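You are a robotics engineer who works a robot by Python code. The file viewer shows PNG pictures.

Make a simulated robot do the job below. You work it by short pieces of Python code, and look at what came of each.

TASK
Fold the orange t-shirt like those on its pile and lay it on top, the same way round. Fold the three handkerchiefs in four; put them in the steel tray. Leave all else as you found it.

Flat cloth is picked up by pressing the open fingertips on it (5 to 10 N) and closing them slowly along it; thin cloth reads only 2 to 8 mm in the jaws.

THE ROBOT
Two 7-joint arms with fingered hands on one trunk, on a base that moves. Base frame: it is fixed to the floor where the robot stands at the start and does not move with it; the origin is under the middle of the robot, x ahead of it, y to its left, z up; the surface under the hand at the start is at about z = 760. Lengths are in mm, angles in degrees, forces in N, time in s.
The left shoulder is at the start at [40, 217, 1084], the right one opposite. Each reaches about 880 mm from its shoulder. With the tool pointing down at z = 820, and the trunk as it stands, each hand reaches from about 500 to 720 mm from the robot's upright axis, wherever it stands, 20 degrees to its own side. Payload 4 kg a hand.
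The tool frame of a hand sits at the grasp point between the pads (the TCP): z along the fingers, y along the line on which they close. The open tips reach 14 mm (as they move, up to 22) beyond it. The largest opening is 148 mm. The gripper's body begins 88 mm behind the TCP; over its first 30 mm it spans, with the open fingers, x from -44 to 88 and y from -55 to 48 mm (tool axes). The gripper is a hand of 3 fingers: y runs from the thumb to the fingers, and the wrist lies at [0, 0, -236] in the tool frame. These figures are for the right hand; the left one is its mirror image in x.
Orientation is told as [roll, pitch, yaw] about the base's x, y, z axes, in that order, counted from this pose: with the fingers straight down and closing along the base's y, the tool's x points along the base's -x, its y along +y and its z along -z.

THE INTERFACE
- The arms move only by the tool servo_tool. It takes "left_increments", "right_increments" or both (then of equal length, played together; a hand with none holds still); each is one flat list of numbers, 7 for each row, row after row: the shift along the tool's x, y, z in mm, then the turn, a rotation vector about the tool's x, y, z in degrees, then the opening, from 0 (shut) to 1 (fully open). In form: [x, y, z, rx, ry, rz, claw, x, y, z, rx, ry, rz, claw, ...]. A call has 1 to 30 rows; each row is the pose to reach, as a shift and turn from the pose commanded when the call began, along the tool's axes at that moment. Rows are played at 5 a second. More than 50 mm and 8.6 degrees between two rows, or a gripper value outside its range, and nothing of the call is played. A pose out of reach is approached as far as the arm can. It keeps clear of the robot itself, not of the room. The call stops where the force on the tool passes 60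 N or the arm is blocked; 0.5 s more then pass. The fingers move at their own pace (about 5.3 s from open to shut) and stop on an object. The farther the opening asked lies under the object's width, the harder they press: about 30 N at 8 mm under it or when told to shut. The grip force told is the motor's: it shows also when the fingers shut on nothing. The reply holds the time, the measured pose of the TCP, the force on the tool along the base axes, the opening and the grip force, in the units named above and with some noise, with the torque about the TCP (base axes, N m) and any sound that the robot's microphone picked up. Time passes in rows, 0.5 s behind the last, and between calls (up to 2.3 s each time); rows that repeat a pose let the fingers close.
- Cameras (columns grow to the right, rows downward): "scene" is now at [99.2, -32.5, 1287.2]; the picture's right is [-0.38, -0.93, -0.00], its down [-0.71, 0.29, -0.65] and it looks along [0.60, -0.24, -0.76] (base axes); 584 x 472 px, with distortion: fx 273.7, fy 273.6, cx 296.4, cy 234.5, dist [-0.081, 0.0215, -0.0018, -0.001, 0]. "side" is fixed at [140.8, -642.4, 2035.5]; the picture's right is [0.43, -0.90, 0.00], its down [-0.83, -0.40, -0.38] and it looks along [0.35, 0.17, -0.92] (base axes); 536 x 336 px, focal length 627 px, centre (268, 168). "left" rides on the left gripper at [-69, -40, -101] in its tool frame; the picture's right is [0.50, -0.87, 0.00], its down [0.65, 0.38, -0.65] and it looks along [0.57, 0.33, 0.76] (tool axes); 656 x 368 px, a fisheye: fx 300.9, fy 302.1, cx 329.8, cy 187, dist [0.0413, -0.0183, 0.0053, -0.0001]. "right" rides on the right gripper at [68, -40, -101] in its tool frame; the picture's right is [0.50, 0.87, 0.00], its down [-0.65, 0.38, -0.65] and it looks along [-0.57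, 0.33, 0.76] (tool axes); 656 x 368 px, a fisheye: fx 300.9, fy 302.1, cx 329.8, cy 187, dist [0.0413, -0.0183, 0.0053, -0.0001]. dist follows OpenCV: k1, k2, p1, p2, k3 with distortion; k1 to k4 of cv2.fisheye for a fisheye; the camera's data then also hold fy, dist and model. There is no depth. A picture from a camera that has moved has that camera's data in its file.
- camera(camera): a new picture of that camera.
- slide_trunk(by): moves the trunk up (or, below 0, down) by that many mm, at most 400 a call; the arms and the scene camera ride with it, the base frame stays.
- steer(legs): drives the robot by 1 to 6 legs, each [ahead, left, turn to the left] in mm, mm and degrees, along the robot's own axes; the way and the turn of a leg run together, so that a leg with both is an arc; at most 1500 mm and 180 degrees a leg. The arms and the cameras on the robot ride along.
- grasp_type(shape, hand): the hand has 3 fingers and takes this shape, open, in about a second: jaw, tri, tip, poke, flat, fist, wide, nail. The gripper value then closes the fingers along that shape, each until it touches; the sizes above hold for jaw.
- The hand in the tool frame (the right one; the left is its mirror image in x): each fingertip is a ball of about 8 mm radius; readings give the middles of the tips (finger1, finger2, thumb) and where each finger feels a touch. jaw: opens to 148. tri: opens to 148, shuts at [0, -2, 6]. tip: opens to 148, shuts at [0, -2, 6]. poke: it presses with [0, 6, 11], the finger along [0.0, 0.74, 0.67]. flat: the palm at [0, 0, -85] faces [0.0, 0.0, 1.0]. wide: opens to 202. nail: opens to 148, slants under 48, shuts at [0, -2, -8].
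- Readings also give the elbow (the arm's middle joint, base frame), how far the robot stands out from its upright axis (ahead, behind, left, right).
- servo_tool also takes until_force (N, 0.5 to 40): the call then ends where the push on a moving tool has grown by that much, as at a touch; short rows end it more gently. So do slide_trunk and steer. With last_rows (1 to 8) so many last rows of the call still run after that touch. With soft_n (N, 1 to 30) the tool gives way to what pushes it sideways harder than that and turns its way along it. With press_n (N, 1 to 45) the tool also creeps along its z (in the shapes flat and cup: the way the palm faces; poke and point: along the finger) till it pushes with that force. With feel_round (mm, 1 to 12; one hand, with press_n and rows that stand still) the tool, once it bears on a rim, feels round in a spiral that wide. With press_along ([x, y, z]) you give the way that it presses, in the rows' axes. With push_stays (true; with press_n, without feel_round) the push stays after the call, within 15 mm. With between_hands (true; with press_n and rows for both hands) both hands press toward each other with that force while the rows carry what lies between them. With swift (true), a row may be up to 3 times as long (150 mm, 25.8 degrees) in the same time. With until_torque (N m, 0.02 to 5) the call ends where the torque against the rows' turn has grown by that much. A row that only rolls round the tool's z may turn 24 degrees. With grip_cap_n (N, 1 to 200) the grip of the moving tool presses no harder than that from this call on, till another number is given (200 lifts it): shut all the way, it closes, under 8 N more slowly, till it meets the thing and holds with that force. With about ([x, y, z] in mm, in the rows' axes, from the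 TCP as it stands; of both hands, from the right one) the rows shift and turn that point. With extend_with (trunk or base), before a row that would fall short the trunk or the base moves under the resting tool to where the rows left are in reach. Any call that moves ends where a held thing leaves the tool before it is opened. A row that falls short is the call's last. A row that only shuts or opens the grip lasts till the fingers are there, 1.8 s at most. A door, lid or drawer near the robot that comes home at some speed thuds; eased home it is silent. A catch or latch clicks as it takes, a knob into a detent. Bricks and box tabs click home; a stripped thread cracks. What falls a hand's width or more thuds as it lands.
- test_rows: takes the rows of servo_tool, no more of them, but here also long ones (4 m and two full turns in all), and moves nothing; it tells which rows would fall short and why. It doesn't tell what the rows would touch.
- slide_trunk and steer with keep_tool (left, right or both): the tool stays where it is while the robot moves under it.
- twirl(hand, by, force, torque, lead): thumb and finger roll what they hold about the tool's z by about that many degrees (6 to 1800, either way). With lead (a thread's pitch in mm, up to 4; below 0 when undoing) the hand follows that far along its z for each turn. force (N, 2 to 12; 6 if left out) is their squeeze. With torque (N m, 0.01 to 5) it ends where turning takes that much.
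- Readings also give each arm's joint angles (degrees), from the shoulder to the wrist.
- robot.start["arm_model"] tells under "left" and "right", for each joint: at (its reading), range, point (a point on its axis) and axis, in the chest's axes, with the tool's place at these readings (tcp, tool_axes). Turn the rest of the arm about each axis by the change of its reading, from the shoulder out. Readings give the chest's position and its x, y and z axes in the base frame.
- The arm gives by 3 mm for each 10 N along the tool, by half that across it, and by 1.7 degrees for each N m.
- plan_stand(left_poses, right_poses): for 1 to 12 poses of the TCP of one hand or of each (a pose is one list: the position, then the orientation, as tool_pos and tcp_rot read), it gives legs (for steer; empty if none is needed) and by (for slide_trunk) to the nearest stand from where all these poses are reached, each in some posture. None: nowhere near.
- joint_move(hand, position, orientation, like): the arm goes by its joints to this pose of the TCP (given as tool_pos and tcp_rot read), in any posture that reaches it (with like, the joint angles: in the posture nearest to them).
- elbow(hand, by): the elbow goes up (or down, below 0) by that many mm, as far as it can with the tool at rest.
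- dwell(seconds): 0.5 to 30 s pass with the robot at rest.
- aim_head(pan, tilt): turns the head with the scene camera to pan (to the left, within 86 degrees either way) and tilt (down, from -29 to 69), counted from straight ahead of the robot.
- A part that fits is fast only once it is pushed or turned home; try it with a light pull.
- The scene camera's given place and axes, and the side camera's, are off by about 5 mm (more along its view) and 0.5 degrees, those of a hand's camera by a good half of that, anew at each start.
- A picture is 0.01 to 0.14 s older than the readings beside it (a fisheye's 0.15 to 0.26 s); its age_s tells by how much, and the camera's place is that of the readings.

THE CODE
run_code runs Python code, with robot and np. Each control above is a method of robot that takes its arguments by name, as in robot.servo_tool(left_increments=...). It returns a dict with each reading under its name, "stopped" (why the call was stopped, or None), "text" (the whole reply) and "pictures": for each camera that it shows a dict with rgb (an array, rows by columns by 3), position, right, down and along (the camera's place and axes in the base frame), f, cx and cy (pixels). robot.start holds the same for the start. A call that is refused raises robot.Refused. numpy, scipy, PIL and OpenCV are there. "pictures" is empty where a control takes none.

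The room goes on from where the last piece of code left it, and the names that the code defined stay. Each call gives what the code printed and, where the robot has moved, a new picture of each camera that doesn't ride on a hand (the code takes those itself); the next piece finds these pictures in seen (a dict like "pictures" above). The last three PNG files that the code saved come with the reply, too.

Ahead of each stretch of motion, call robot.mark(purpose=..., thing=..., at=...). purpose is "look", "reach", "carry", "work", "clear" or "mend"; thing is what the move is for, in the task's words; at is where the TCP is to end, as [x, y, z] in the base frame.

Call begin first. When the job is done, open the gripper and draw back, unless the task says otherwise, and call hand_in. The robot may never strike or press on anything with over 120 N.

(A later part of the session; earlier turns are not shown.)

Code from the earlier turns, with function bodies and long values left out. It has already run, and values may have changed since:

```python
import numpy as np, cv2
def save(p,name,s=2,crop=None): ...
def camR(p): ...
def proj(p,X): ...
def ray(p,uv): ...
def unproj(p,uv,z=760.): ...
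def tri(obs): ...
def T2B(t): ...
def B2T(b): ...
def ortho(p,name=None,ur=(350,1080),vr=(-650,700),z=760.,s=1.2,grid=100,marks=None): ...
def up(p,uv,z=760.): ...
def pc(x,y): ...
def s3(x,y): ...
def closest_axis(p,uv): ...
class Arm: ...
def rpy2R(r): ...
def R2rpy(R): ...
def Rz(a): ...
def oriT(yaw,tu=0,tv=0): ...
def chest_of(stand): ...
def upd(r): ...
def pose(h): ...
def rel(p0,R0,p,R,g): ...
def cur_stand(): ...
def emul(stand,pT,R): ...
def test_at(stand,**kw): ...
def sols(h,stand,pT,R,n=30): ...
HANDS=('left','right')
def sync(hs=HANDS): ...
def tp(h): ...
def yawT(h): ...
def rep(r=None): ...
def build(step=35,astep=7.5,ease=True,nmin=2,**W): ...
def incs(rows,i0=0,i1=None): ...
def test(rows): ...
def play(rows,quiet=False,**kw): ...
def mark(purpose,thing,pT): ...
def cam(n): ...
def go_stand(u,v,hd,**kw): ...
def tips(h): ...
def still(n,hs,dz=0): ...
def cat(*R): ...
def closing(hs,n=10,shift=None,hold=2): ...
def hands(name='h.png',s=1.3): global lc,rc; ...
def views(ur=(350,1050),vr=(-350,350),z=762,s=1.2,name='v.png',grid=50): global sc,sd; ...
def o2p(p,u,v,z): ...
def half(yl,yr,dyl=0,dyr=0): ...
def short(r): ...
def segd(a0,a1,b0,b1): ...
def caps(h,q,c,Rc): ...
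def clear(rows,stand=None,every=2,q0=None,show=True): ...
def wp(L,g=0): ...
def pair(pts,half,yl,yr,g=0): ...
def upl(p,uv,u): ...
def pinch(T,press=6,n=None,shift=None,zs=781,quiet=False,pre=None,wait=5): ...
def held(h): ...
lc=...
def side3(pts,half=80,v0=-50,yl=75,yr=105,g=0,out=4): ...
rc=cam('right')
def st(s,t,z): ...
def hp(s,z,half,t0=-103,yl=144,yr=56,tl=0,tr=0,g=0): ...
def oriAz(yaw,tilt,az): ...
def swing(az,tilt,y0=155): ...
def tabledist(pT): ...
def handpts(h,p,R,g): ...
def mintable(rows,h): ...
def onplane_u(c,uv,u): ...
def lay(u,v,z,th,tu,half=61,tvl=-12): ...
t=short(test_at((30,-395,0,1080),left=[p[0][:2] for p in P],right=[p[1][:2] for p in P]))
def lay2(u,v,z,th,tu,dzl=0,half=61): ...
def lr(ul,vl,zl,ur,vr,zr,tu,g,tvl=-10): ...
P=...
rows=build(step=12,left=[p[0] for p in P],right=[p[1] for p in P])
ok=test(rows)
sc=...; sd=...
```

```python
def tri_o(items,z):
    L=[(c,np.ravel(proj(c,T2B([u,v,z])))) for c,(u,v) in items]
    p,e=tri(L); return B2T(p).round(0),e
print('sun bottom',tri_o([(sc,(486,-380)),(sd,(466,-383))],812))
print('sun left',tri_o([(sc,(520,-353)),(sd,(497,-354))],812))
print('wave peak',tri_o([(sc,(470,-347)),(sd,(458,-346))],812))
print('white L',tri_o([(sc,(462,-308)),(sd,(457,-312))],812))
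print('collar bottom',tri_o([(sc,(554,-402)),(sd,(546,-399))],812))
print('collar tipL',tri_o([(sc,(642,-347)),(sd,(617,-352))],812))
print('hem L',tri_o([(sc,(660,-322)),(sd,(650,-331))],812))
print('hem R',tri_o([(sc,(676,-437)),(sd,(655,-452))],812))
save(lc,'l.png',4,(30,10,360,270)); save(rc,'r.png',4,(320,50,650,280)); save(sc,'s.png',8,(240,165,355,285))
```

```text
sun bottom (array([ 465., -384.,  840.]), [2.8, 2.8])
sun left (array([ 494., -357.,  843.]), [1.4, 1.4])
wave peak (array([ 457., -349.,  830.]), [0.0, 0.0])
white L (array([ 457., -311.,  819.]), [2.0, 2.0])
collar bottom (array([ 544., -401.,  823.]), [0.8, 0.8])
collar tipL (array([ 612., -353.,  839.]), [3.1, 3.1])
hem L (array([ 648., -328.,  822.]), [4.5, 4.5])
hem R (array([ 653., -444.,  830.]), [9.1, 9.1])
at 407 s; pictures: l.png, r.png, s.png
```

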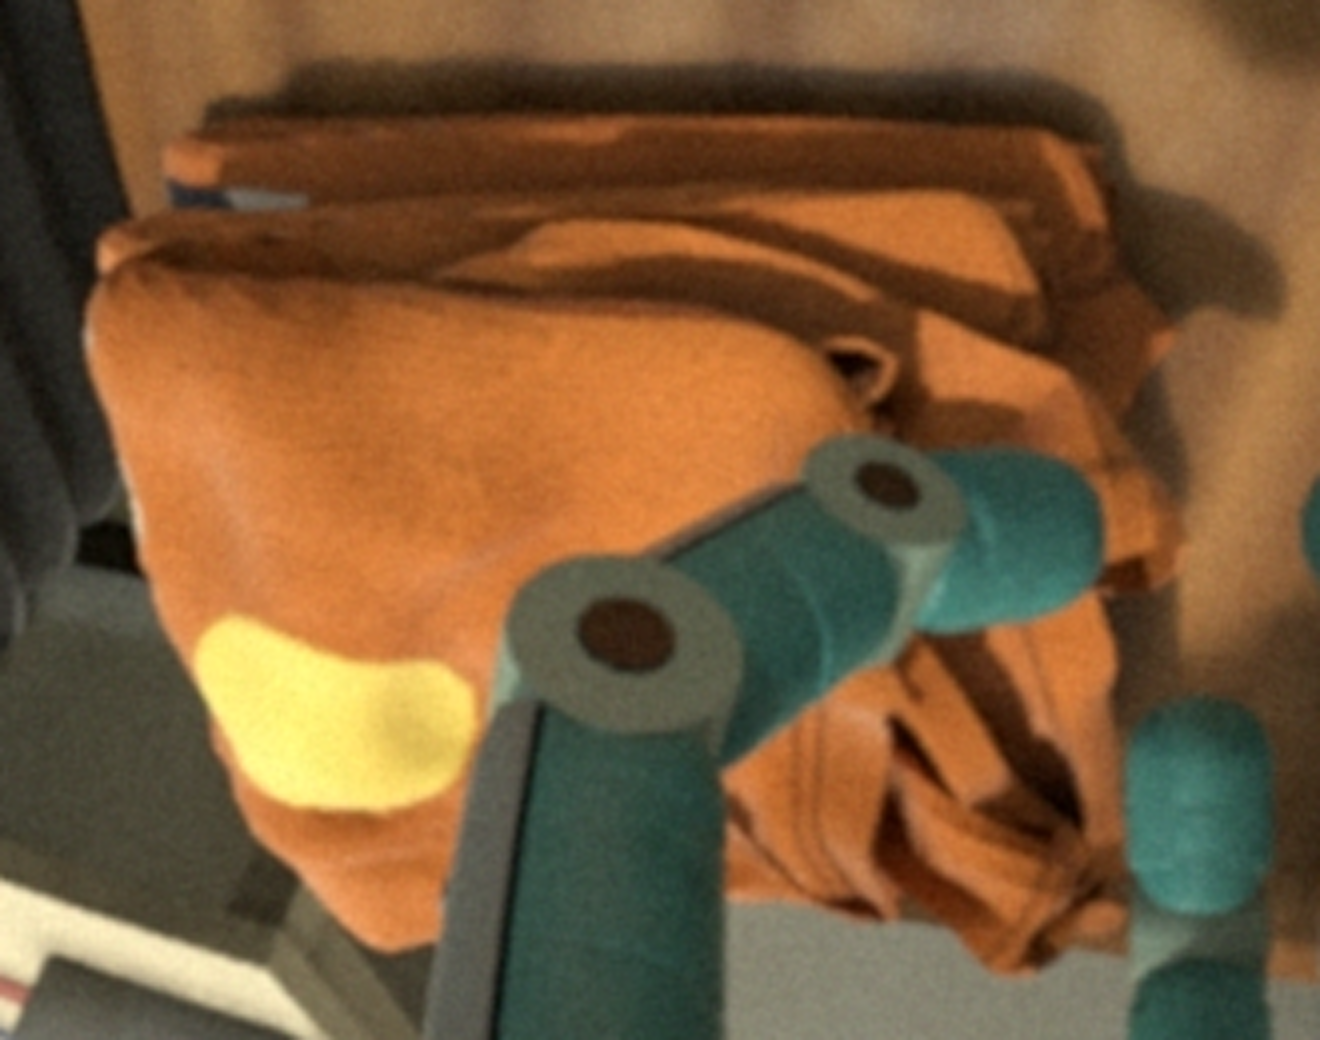

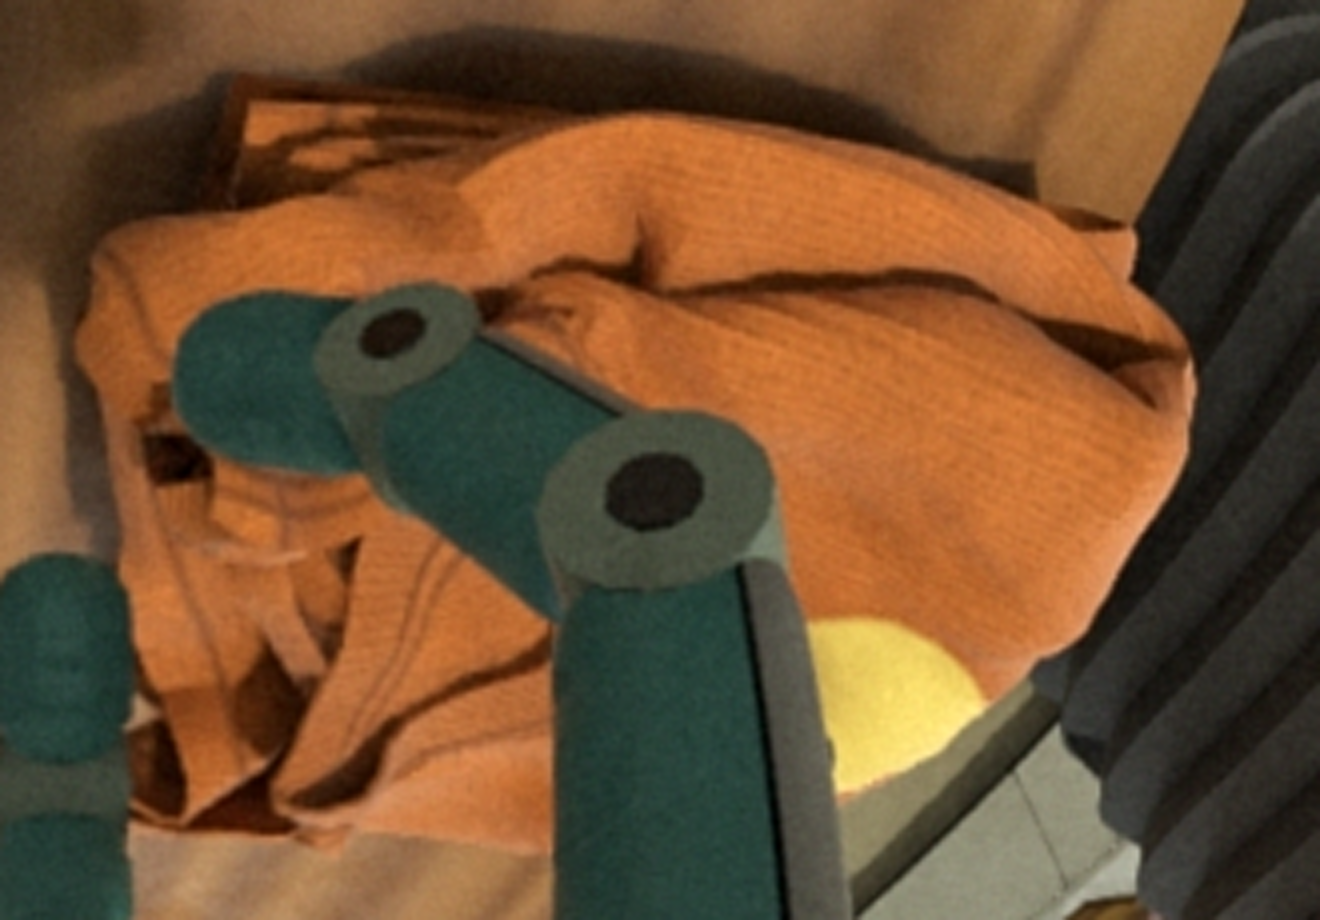

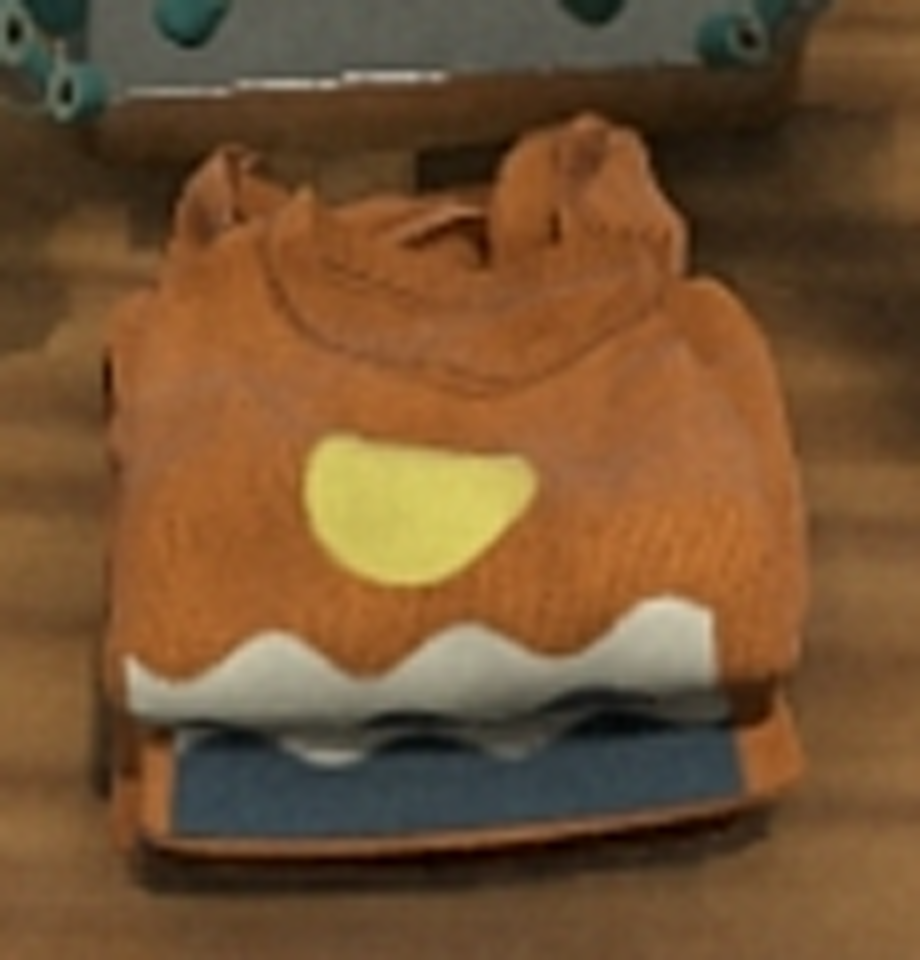

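```python
for nm,L in (('Lcorner',[(lc,(245,104)),(sc,(267,195))]),('Rcorner',[(rc,(452,125)),(sc,(325.6,198.8))])):
    p,e=tri(L); print(nm,B2T(p).round(0),e)
mark('reach','orange t-shirt',(600,-456,868))
rows=build(step=20,left=[([592,-318,868],oriT(140,0,-6),0.17)],right=[([600,-456,868],oriT(52,0,5),0.17)]); clear(rows); ok=test(rows)
lc0,rc0=lc,rc
if ok:
    r=play(rows); hands(s=1.4); sc=cam('scene'); sd=cam('side')
    save(np.hstack([ortho(lc,None,(520,680),(-400,-260),826,4.5,20),ortho(rc,None,(520,680),(-520,-380),826,4.5,20)]),'o.png',1)
```

```text
Lcorner [ 599. -320.  823.] [6.8, 6.8]
Rcorner [ 590. -464.  824.] [1.1, 1.1]
clearance (39, 5, 'palm', 'palm') ik err 0.1 {'left': [84, 20, -75, 79, -136, 119, 68], 'right': [89, 18, -84, 76, -125, 111, 60]}
test 6 rows: every row is in reach
  | left joints allow a turn about the tool's z of: [250.0, -120.0]
  | right joints allow a turn about the tool's z of: [130.0, -240.0]
L T [ 592.  -317.9  867.8] yaw 139.8 zT [-0.   -0.11 -0.99] F [-0.4  0.9  0.2] w 24.7 gf 0.0 q [83, 20, -73, 81, -138, 121, 67]
R T [ 600.2 -456.5  867.9] yaw 52.0 zT [ 0.    0.09 -1.  ] F [ 0.7 -1.1 -1. ] w 26.2 gf 0.0 q [88, 18, -82, 77, -128, 113, 60]
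t 408.2 stand [  29.3 -395.1    0.1 1079.5]
at 408 s; pictures: scene, side, h.png, o.png
```

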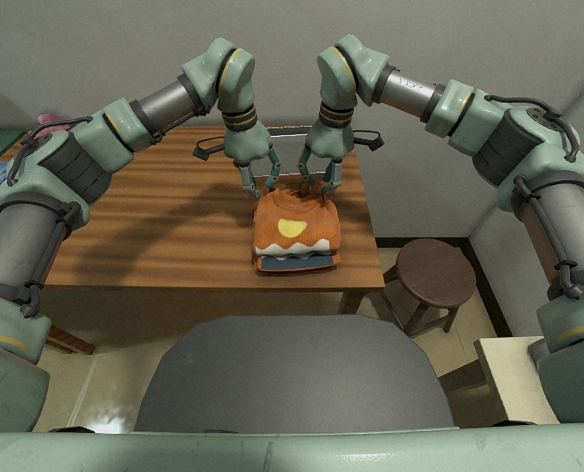

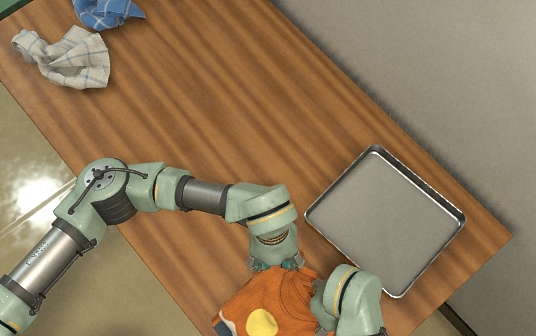

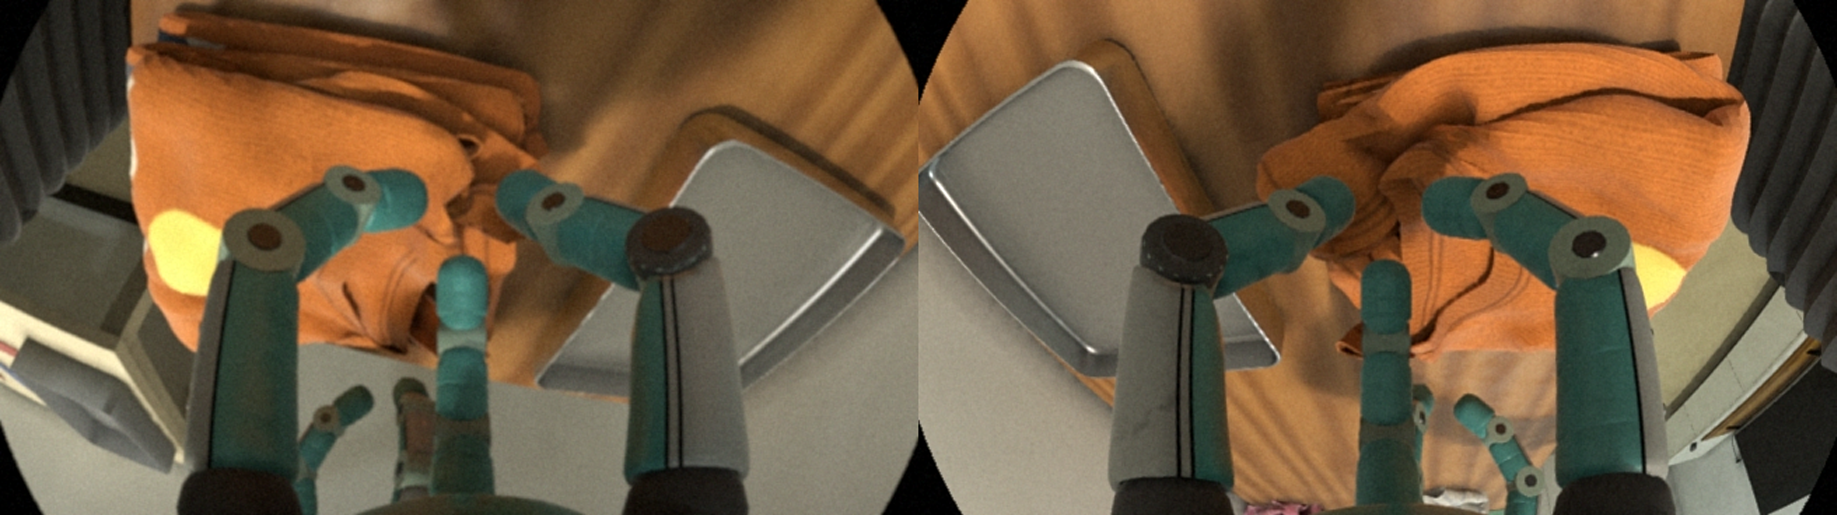

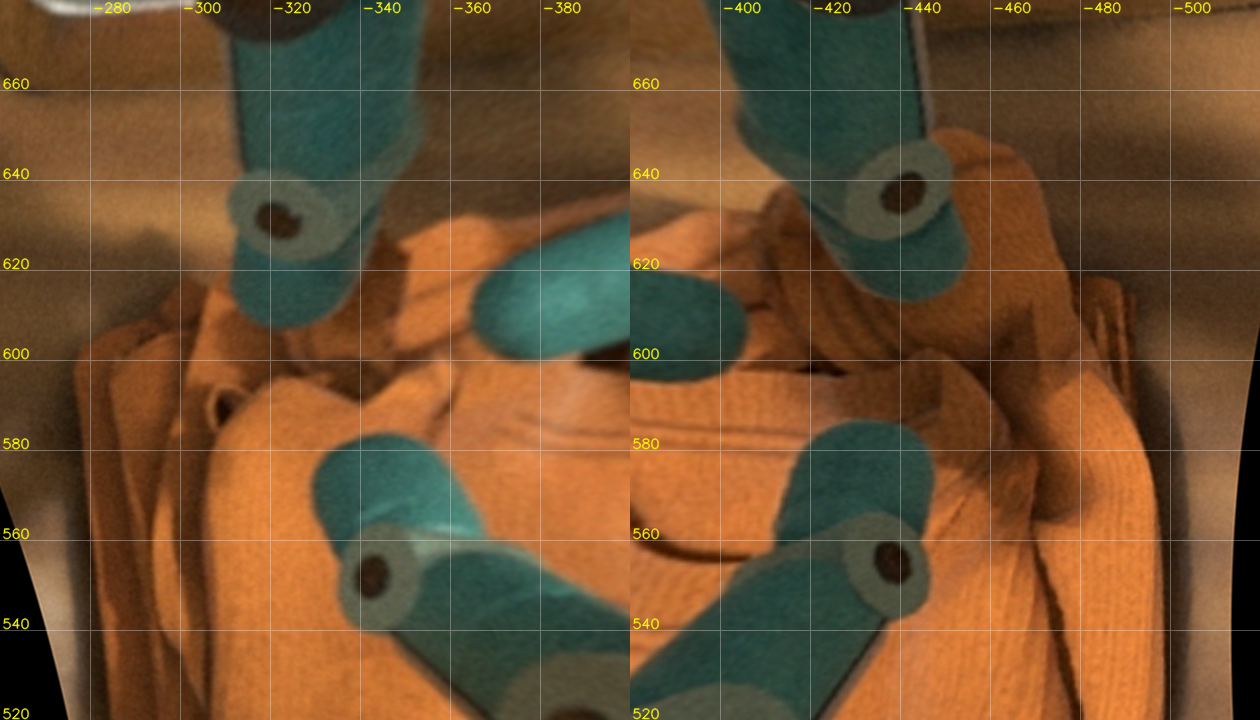

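```python
save(lc,'l.png',6,(250,50,420,210)); save(rc,'r.png',6,(240,50,420,210))
for nm,L in (('Lcurl',[(lc0,(245,102)),(lc,(334,103.6))]),('Rcorner',[(rc0,(452,122)),(rc,(353,107))]),('Rcrease',[(rc0,(481,117)),(rc,(397,88))])):
    p,e=tri(L); print(nm,B2T(p).round(0),e)
```

```text
Lcurl [ 593. -320.  810.] [0.6, 0.6]
Rcorner [ 587. -461.  819.] [3.0, 3.0]
Rcrease [ 561. -461.  806.] [1.8, 1.8]
at 408 s; pictures: l.png, r.png
```

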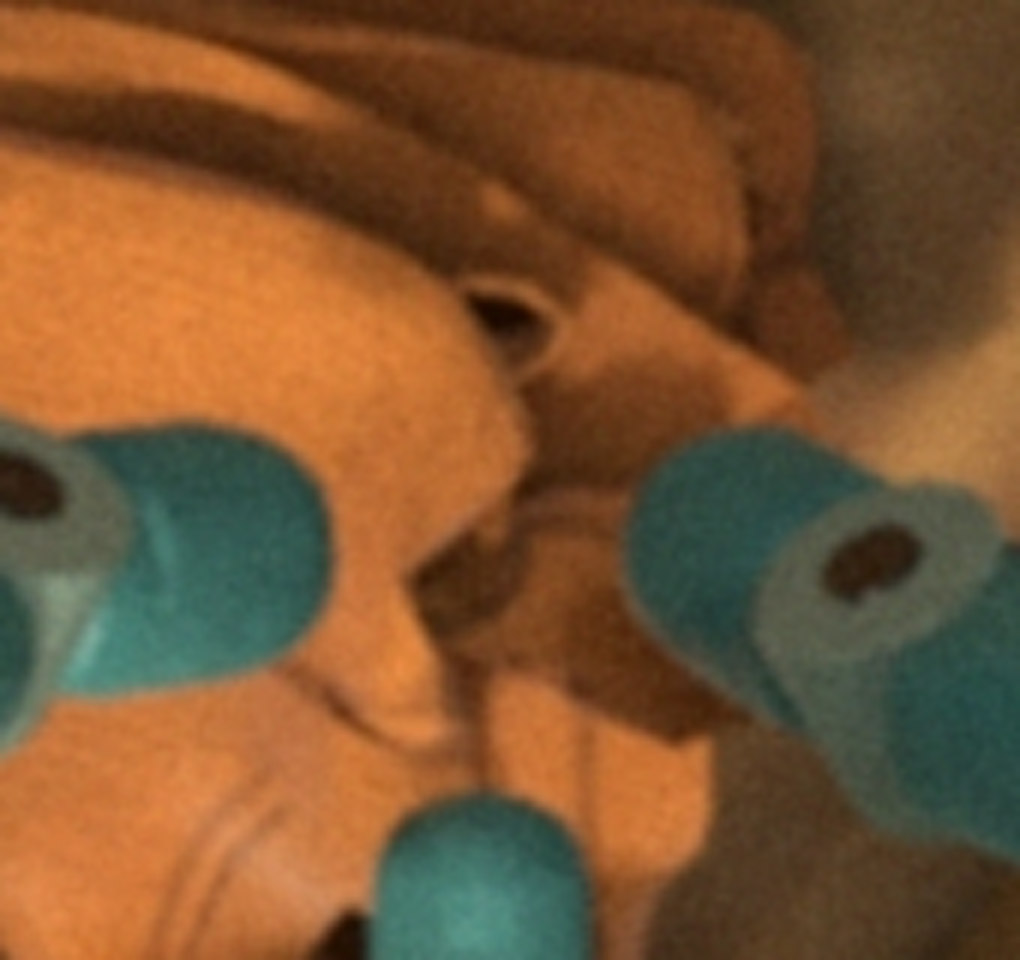

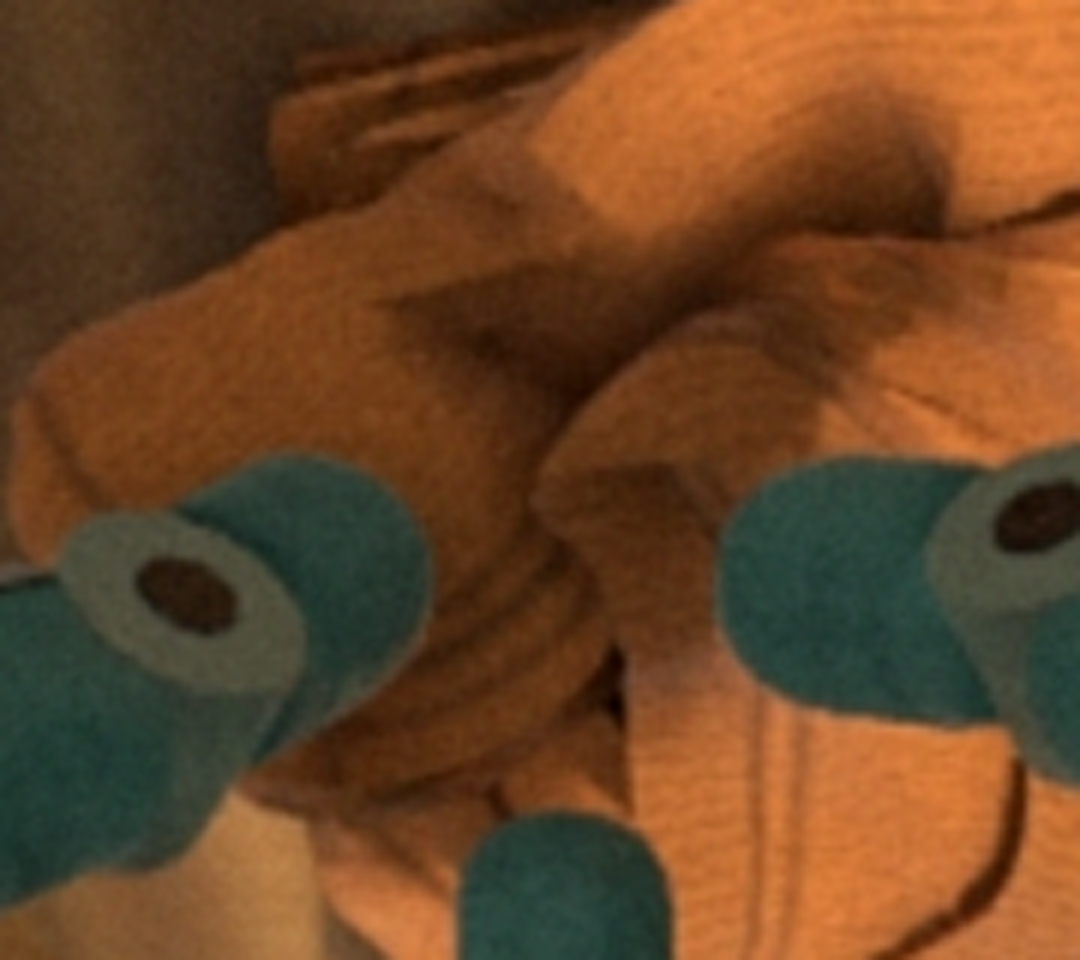

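```python
mark('reach','orange t-shirt',(587,-450,817))
RL=oriT(140,0,-6); RR=oriT(34,0,5)
W=dict(left=[([587,-326,842],RL,0.16),([586,-329,818],RL,0.16),([586,-329,817],RL,0.08),([586,-329,817],RL,0.0)],
       right=[([589,-452,842],oriT(38,0,5),0.14),([587,-450,817],RR,0.14),([587,-450,816],RR,0.07),([587,-450,816],RR,0.0)])
rows=build(step=12,**W); rows=cat(rows,{h:[rows[h][-1]]*1 for h in HANDS}); clear(rows); ok=test(rows)
if ok:
    r=play(rows); print(held('left'),held('right'))
    if held('left') and held('right'):
        mark('work','orange t-shirt',(600,-452,842))
        rows=build(step=10,left=[([597,-327,842],RL,0)],right=[([600,-452,842],RR,0)]); r=play(rows); print(held('left'),held('right'))
    hands(s=1.4); sc=cam('scene'); save(sc,'s.png',6,(225,145,375,285))
```

```text
clearance (22, 11, 'palm', 'palm') ik err 0.4 {'left': [77, 19, -73, 80, -140, 117, 70], 'right': [81, 18, -80, 79, -133, 111, 80]}
test 12 rows: every row is in reach
  | left_mean force: [-0.32, 0.39, 0.79]
  | right_mean force: [-0.15, -1.25, -0.27]
  | left joints allow a turn about the tool's z of: [250.0, -110.0]
  | right joints allow a turn about the tool's z of: [110.0, -260.0]
L T [ 586.  -329.   816.4] yaw 139.8 zT [-0.   -0.11 -0.99] F [-0.3  0.5  0.5] w 18.2 gf 30.4 q [78, 20, -73, 82, -140, 117, 70]
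R T [ 587.1 -450.6  815.7] yaw 34.1 zT [-0.    0.09 -1.  ] F [ 0.3 -1.1 -0.3] w 15.5 gf 29.8 q [82, 18, -80, 80, -133, 111, 81]
t 411.2 stand [  29.3 -395.1    0.1 1079.5]
True True
  | left joints allow a turn about the tool's z of: [250.0, -120.0]
  | right joints allow a turn about the tool's z of: [110.0, -250.0]
L T [ 596.3 -327.1  841.4] yaw 139.7 zT [-0.   -0.11 -0.99] F [-0.1  0.8 -0.8] w 18.1 gf 30.2 q [81, 19, -74, 79, -138, 118, 68]
R T [ 599.9 -451.8  841.3] yaw 34.1 zT [ 0.    0.09 -1.  ] F [ 0.3 -1.2 -0.9] w 15.5 gf 29.9 q [85, 18, -80, 77, -131, 112, 78]
t 412.8 stand [  29.3 -395.1    0.1 1079.5]
True True
at 414 s; pictures: scene, side, h.png, s.png
```

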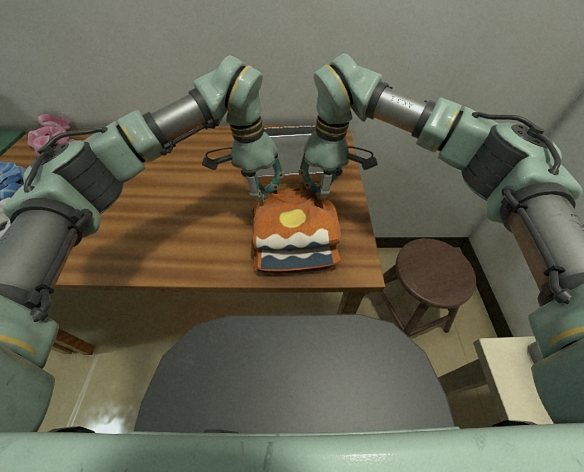

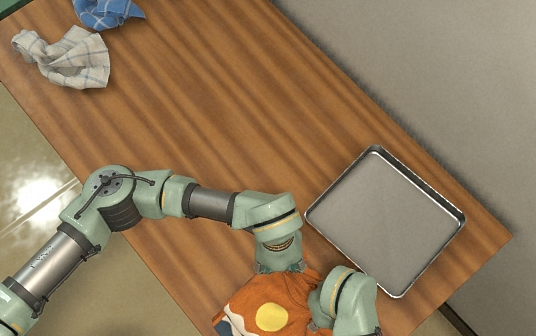

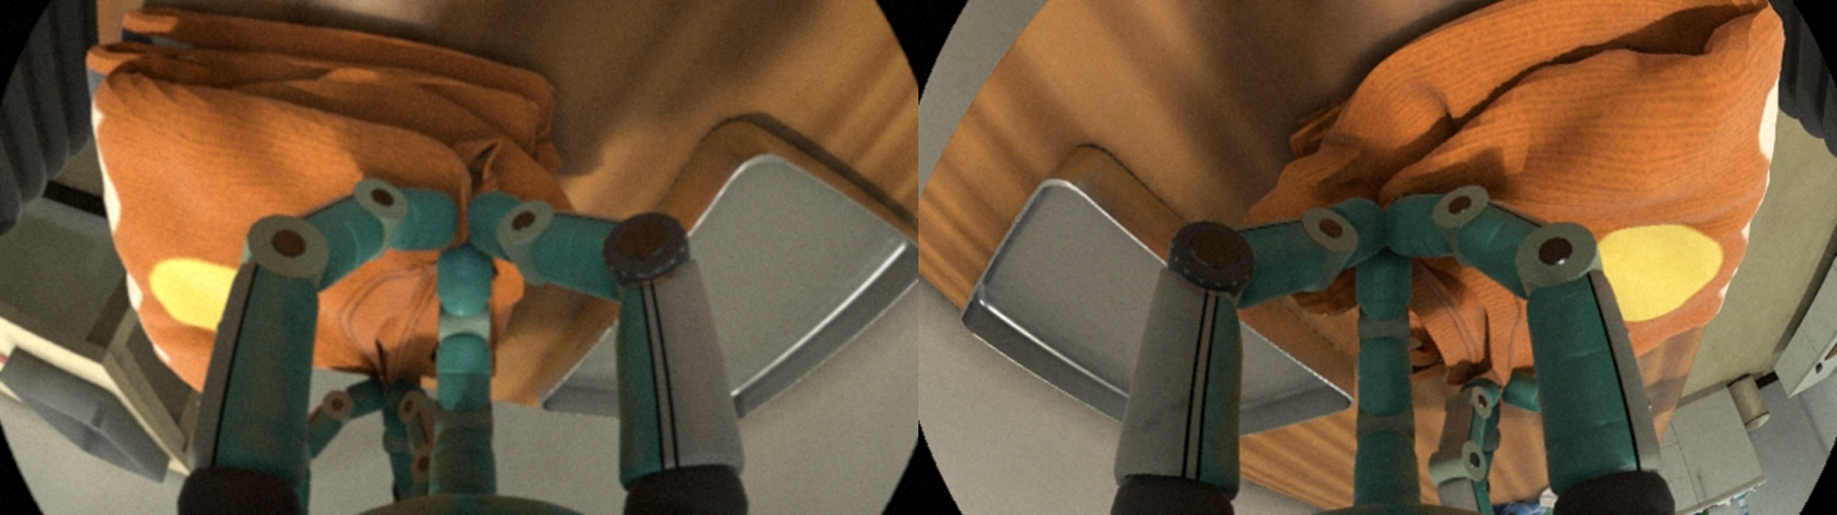

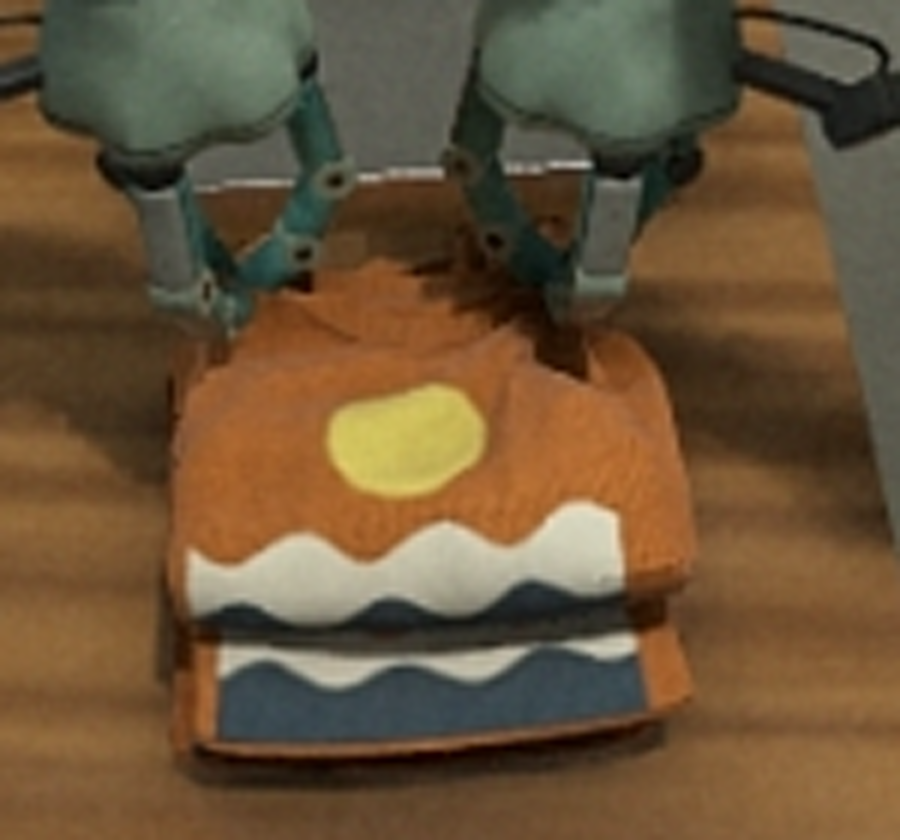

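```python
def lay3(u,z,th=5,tu=0,half=62,dv=0):
    v=-389+(u-600)*0.105+dv
    n=np.array([-np.sin(np.radians(th)),np.cos(np.radians(th)),0]); c=np.array([u,v,z],float)
    return (c+half*n,oriT(138+th,tu,-6),0),(c-half*n,oriT(34+th,tu,5),0)
P=[lay3(565,880,2),lay3(500,935,3,3),lay3(440,975,4,6),lay3(405,1000,4,8)]
mark('mend','orange t-shirt',P[-1][1][0])
rows=build(step=20,left=[p[0] for p in P],right=[p[1] for p in P]); clear(rows); ok=test(rows)
if ok:
    r=play(rows); print(held('left'),held('right')); hands(s=1.4); sc=cam('scene'); sd=cam('side'); save(sd,'s.png',6,(170,215,380,336))
```

```text
clearance (24, 4, 'palm', 'palm') ik err 0.0 {'left': [93, 20, -61, 123, -135, 141, 102], 'right': [98, 28, -67, 124, -125, 131, 104]}
test 15 rows: every row is in reach
  | left joints allow a turn about the tool's z of: [290.0, -80.0]
  | right joints allow a turn about the tool's z of: [90.0, -280.0]
L T [ 400.2 -348.3  999. ] yaw 141.9 zT [ 0.14 -0.1  -0.99] F [ 0.6 -0.1  0.6] w 18.0 gf 30.7 q [95, 21, -62, 124, -131, 138, 104]
R T [ 408.8 -472.3  999.3] yaw 38.0 zT [ 0.14  0.09 -0.99] F [ 0.8 -1.7 -1.2] w 15.5 gf 30.1 q [98, 27, -66, 125, -125, 132, 104]
t 418.9 stand [  29.3 -395.1    0.1 1079.8]
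True True
at 419 s; pictures: scene, side, h.png, s.png
```

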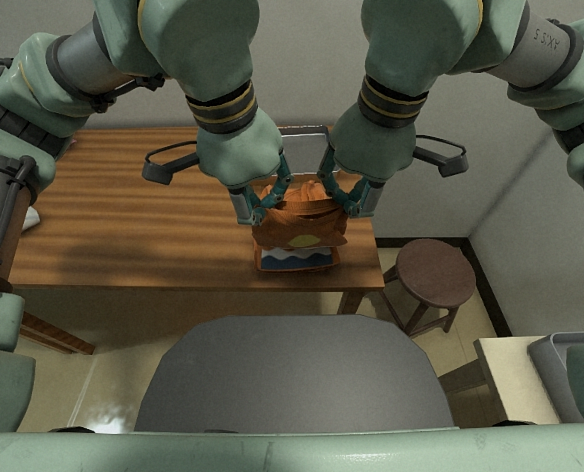

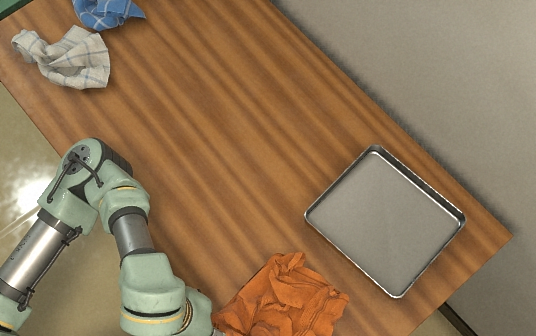

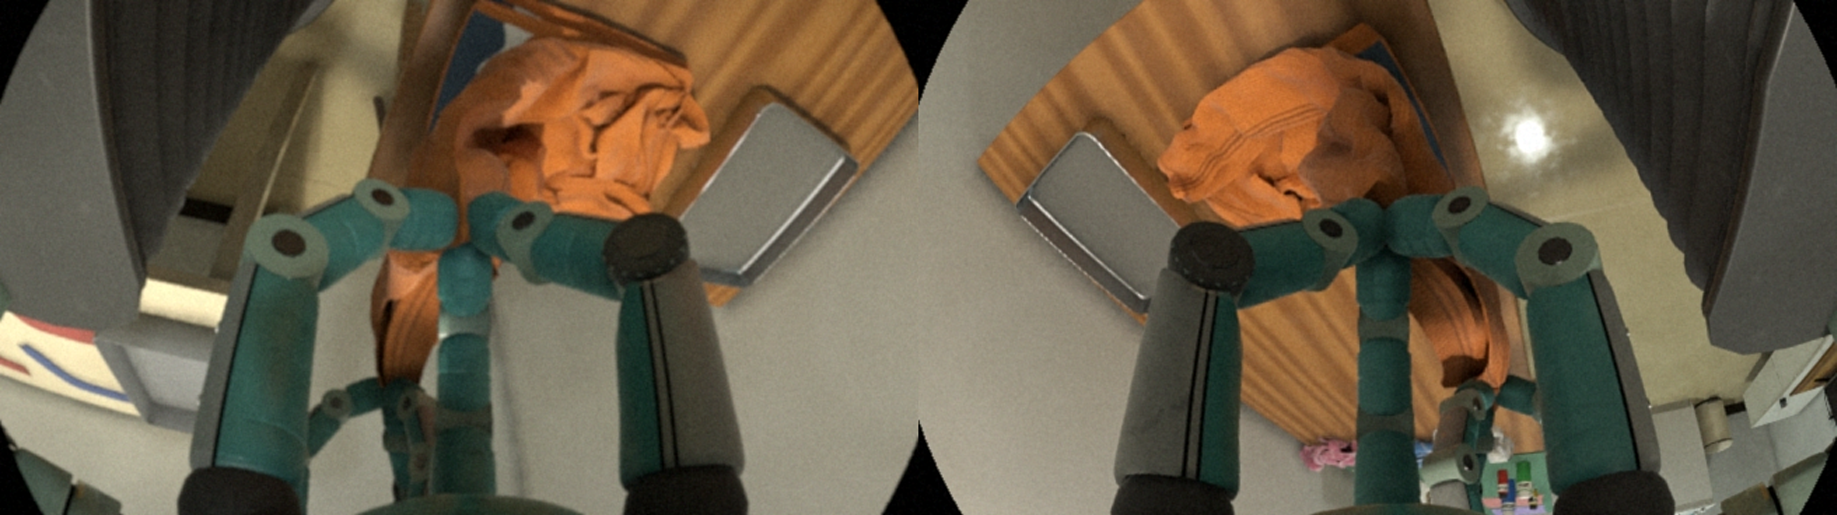

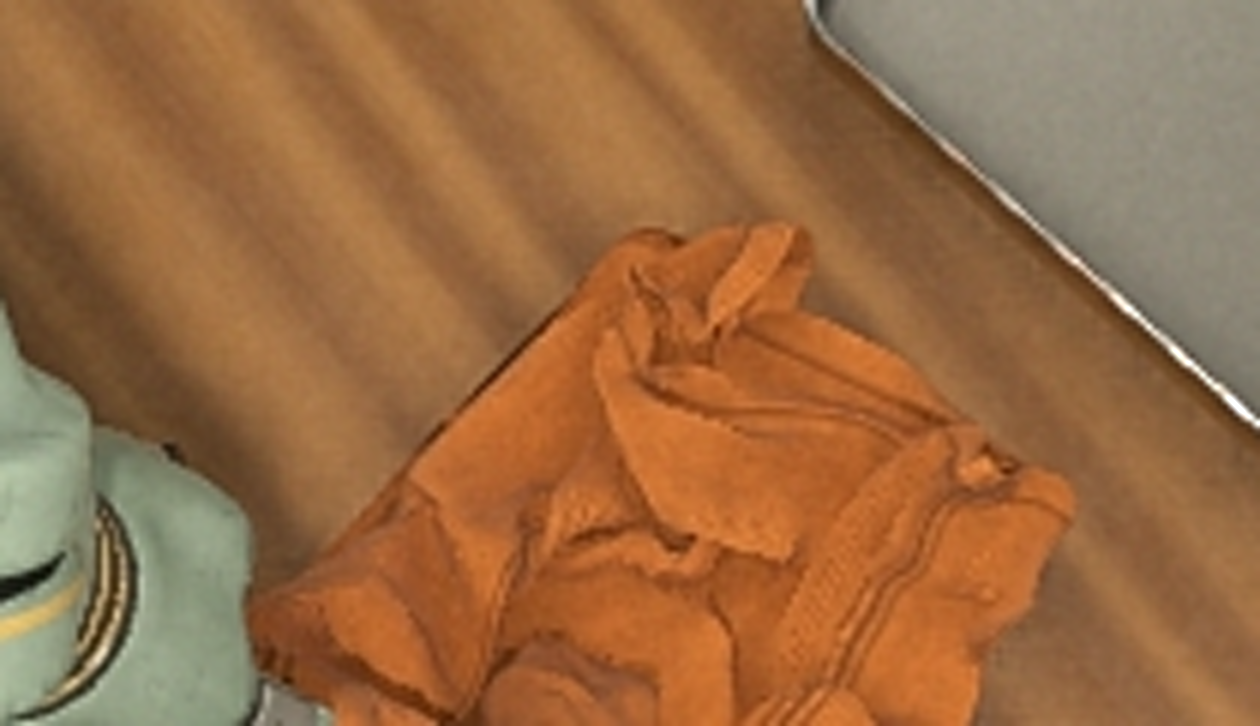

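```python
def o3(ur,vr,z,s,cs,name='o.png',grid=20):
    save(np.hstack([ortho(c,None,ur,vr,z,s,grid) for c in cs]),name,1)
o3((380,700),(-540,-240),808,2,[lc,sd,rc])
for su in (29,-20):
    print(su,short(test_at((su,-395,0,1080),left=[lay3(u,z,4,t)[0][:2] for u,z,t in ((405,1020,8),(385,1040,10),(360,1040,10))],right=[lay3(u,z,4,t)[1][:2] for u,z,t in ((405,1020,8),(385,1040,10),(360,1040,10))]))[:200])
```

```text
29 every row is in reach
-20 every row is in reach
at 419 s; pictures: scene, side, o.png
```

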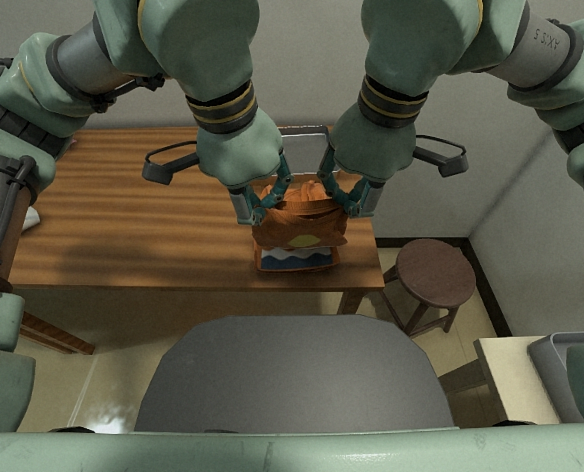

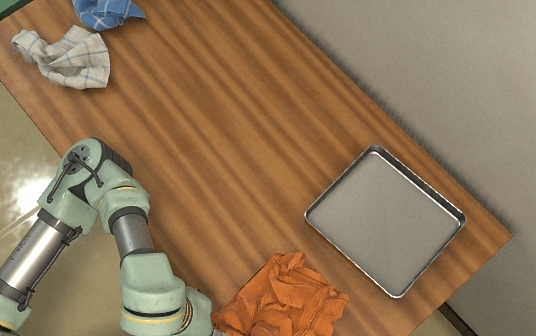

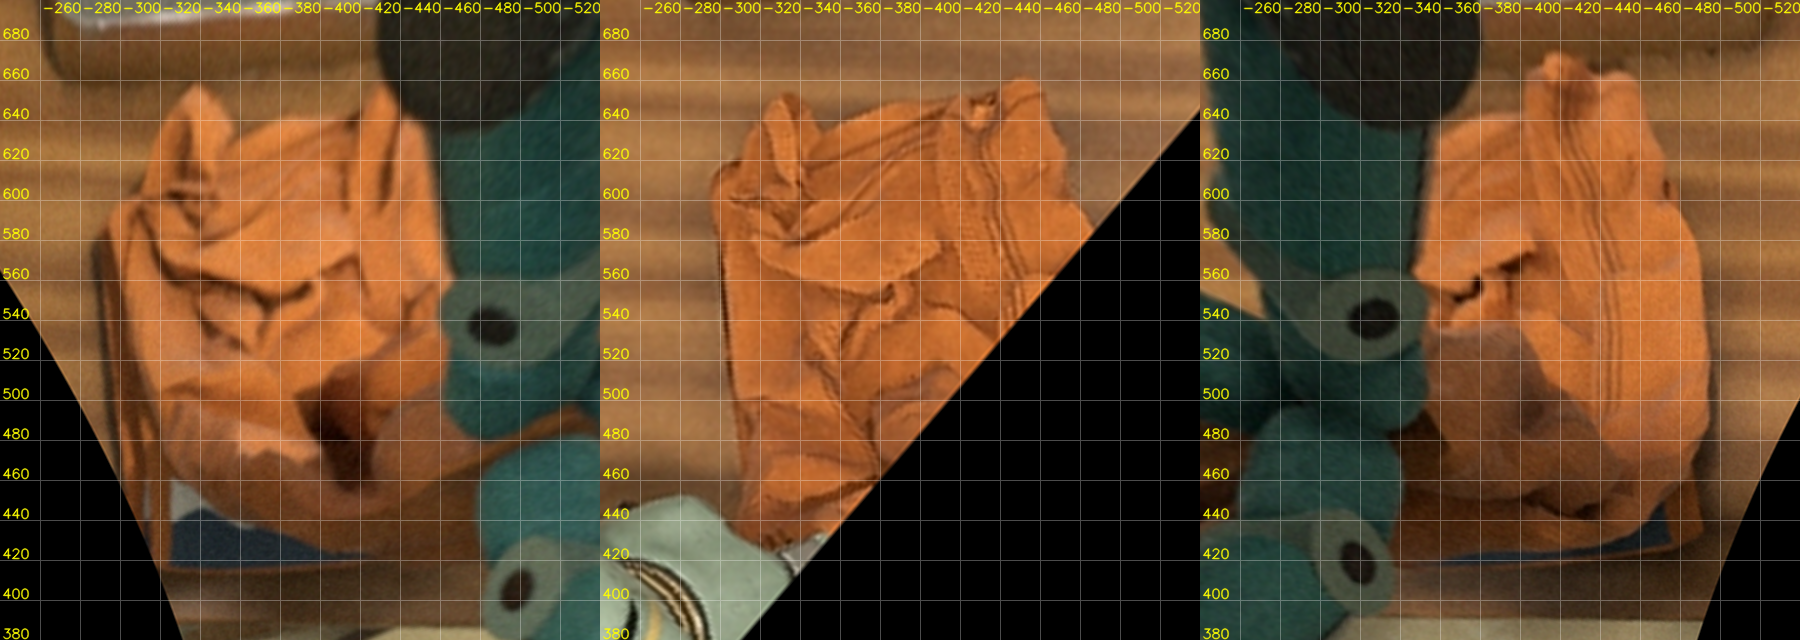

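```python
P=[lay3(380,1032,5,10)]
mark('mend','orange t-shirt',P[-1][1][0])
rows=build(step=12,left=[p[0] for p in P],right=[p[1] for p in P]); ok=test(rows)
if ok:
    r=play(rows); print(held('left'),held('right')); hands(s=1.4); sc=cam('scene'); sd=cam('side'); o3((380,700),(-540,-240),808,2,[lc,sd,rc])
```

```text
test 6 rows: every row is in reach
  | left joints allow a turn about the tool's z of: [290.0, -80.0]
  | right joints allow a turn about the tool's z of: [80.0, -280.0]
L T [ 374.7 -350.8 1031.2] yaw 143.1 zT [ 0.17 -0.1  -0.98] F [-0.5 -0.8  0.8] w 18.0 gf 30.1 q [100, 19, -60, 126, -126, 139, 111]
R T [ 384.6 -474.5 1031.4] yaw 38.9 zT [ 0.17  0.09 -0.98] F [ 0.8 -2.5 -1.5] w 15.5 gf 30.1 q [102, 26, -63, 128, -122, 134, 106]
t 420.8 stand [  29.3 -395.1    0.1 1079.1]
True True
at 421 s; pictures: scene, side, h.png, o.png
```

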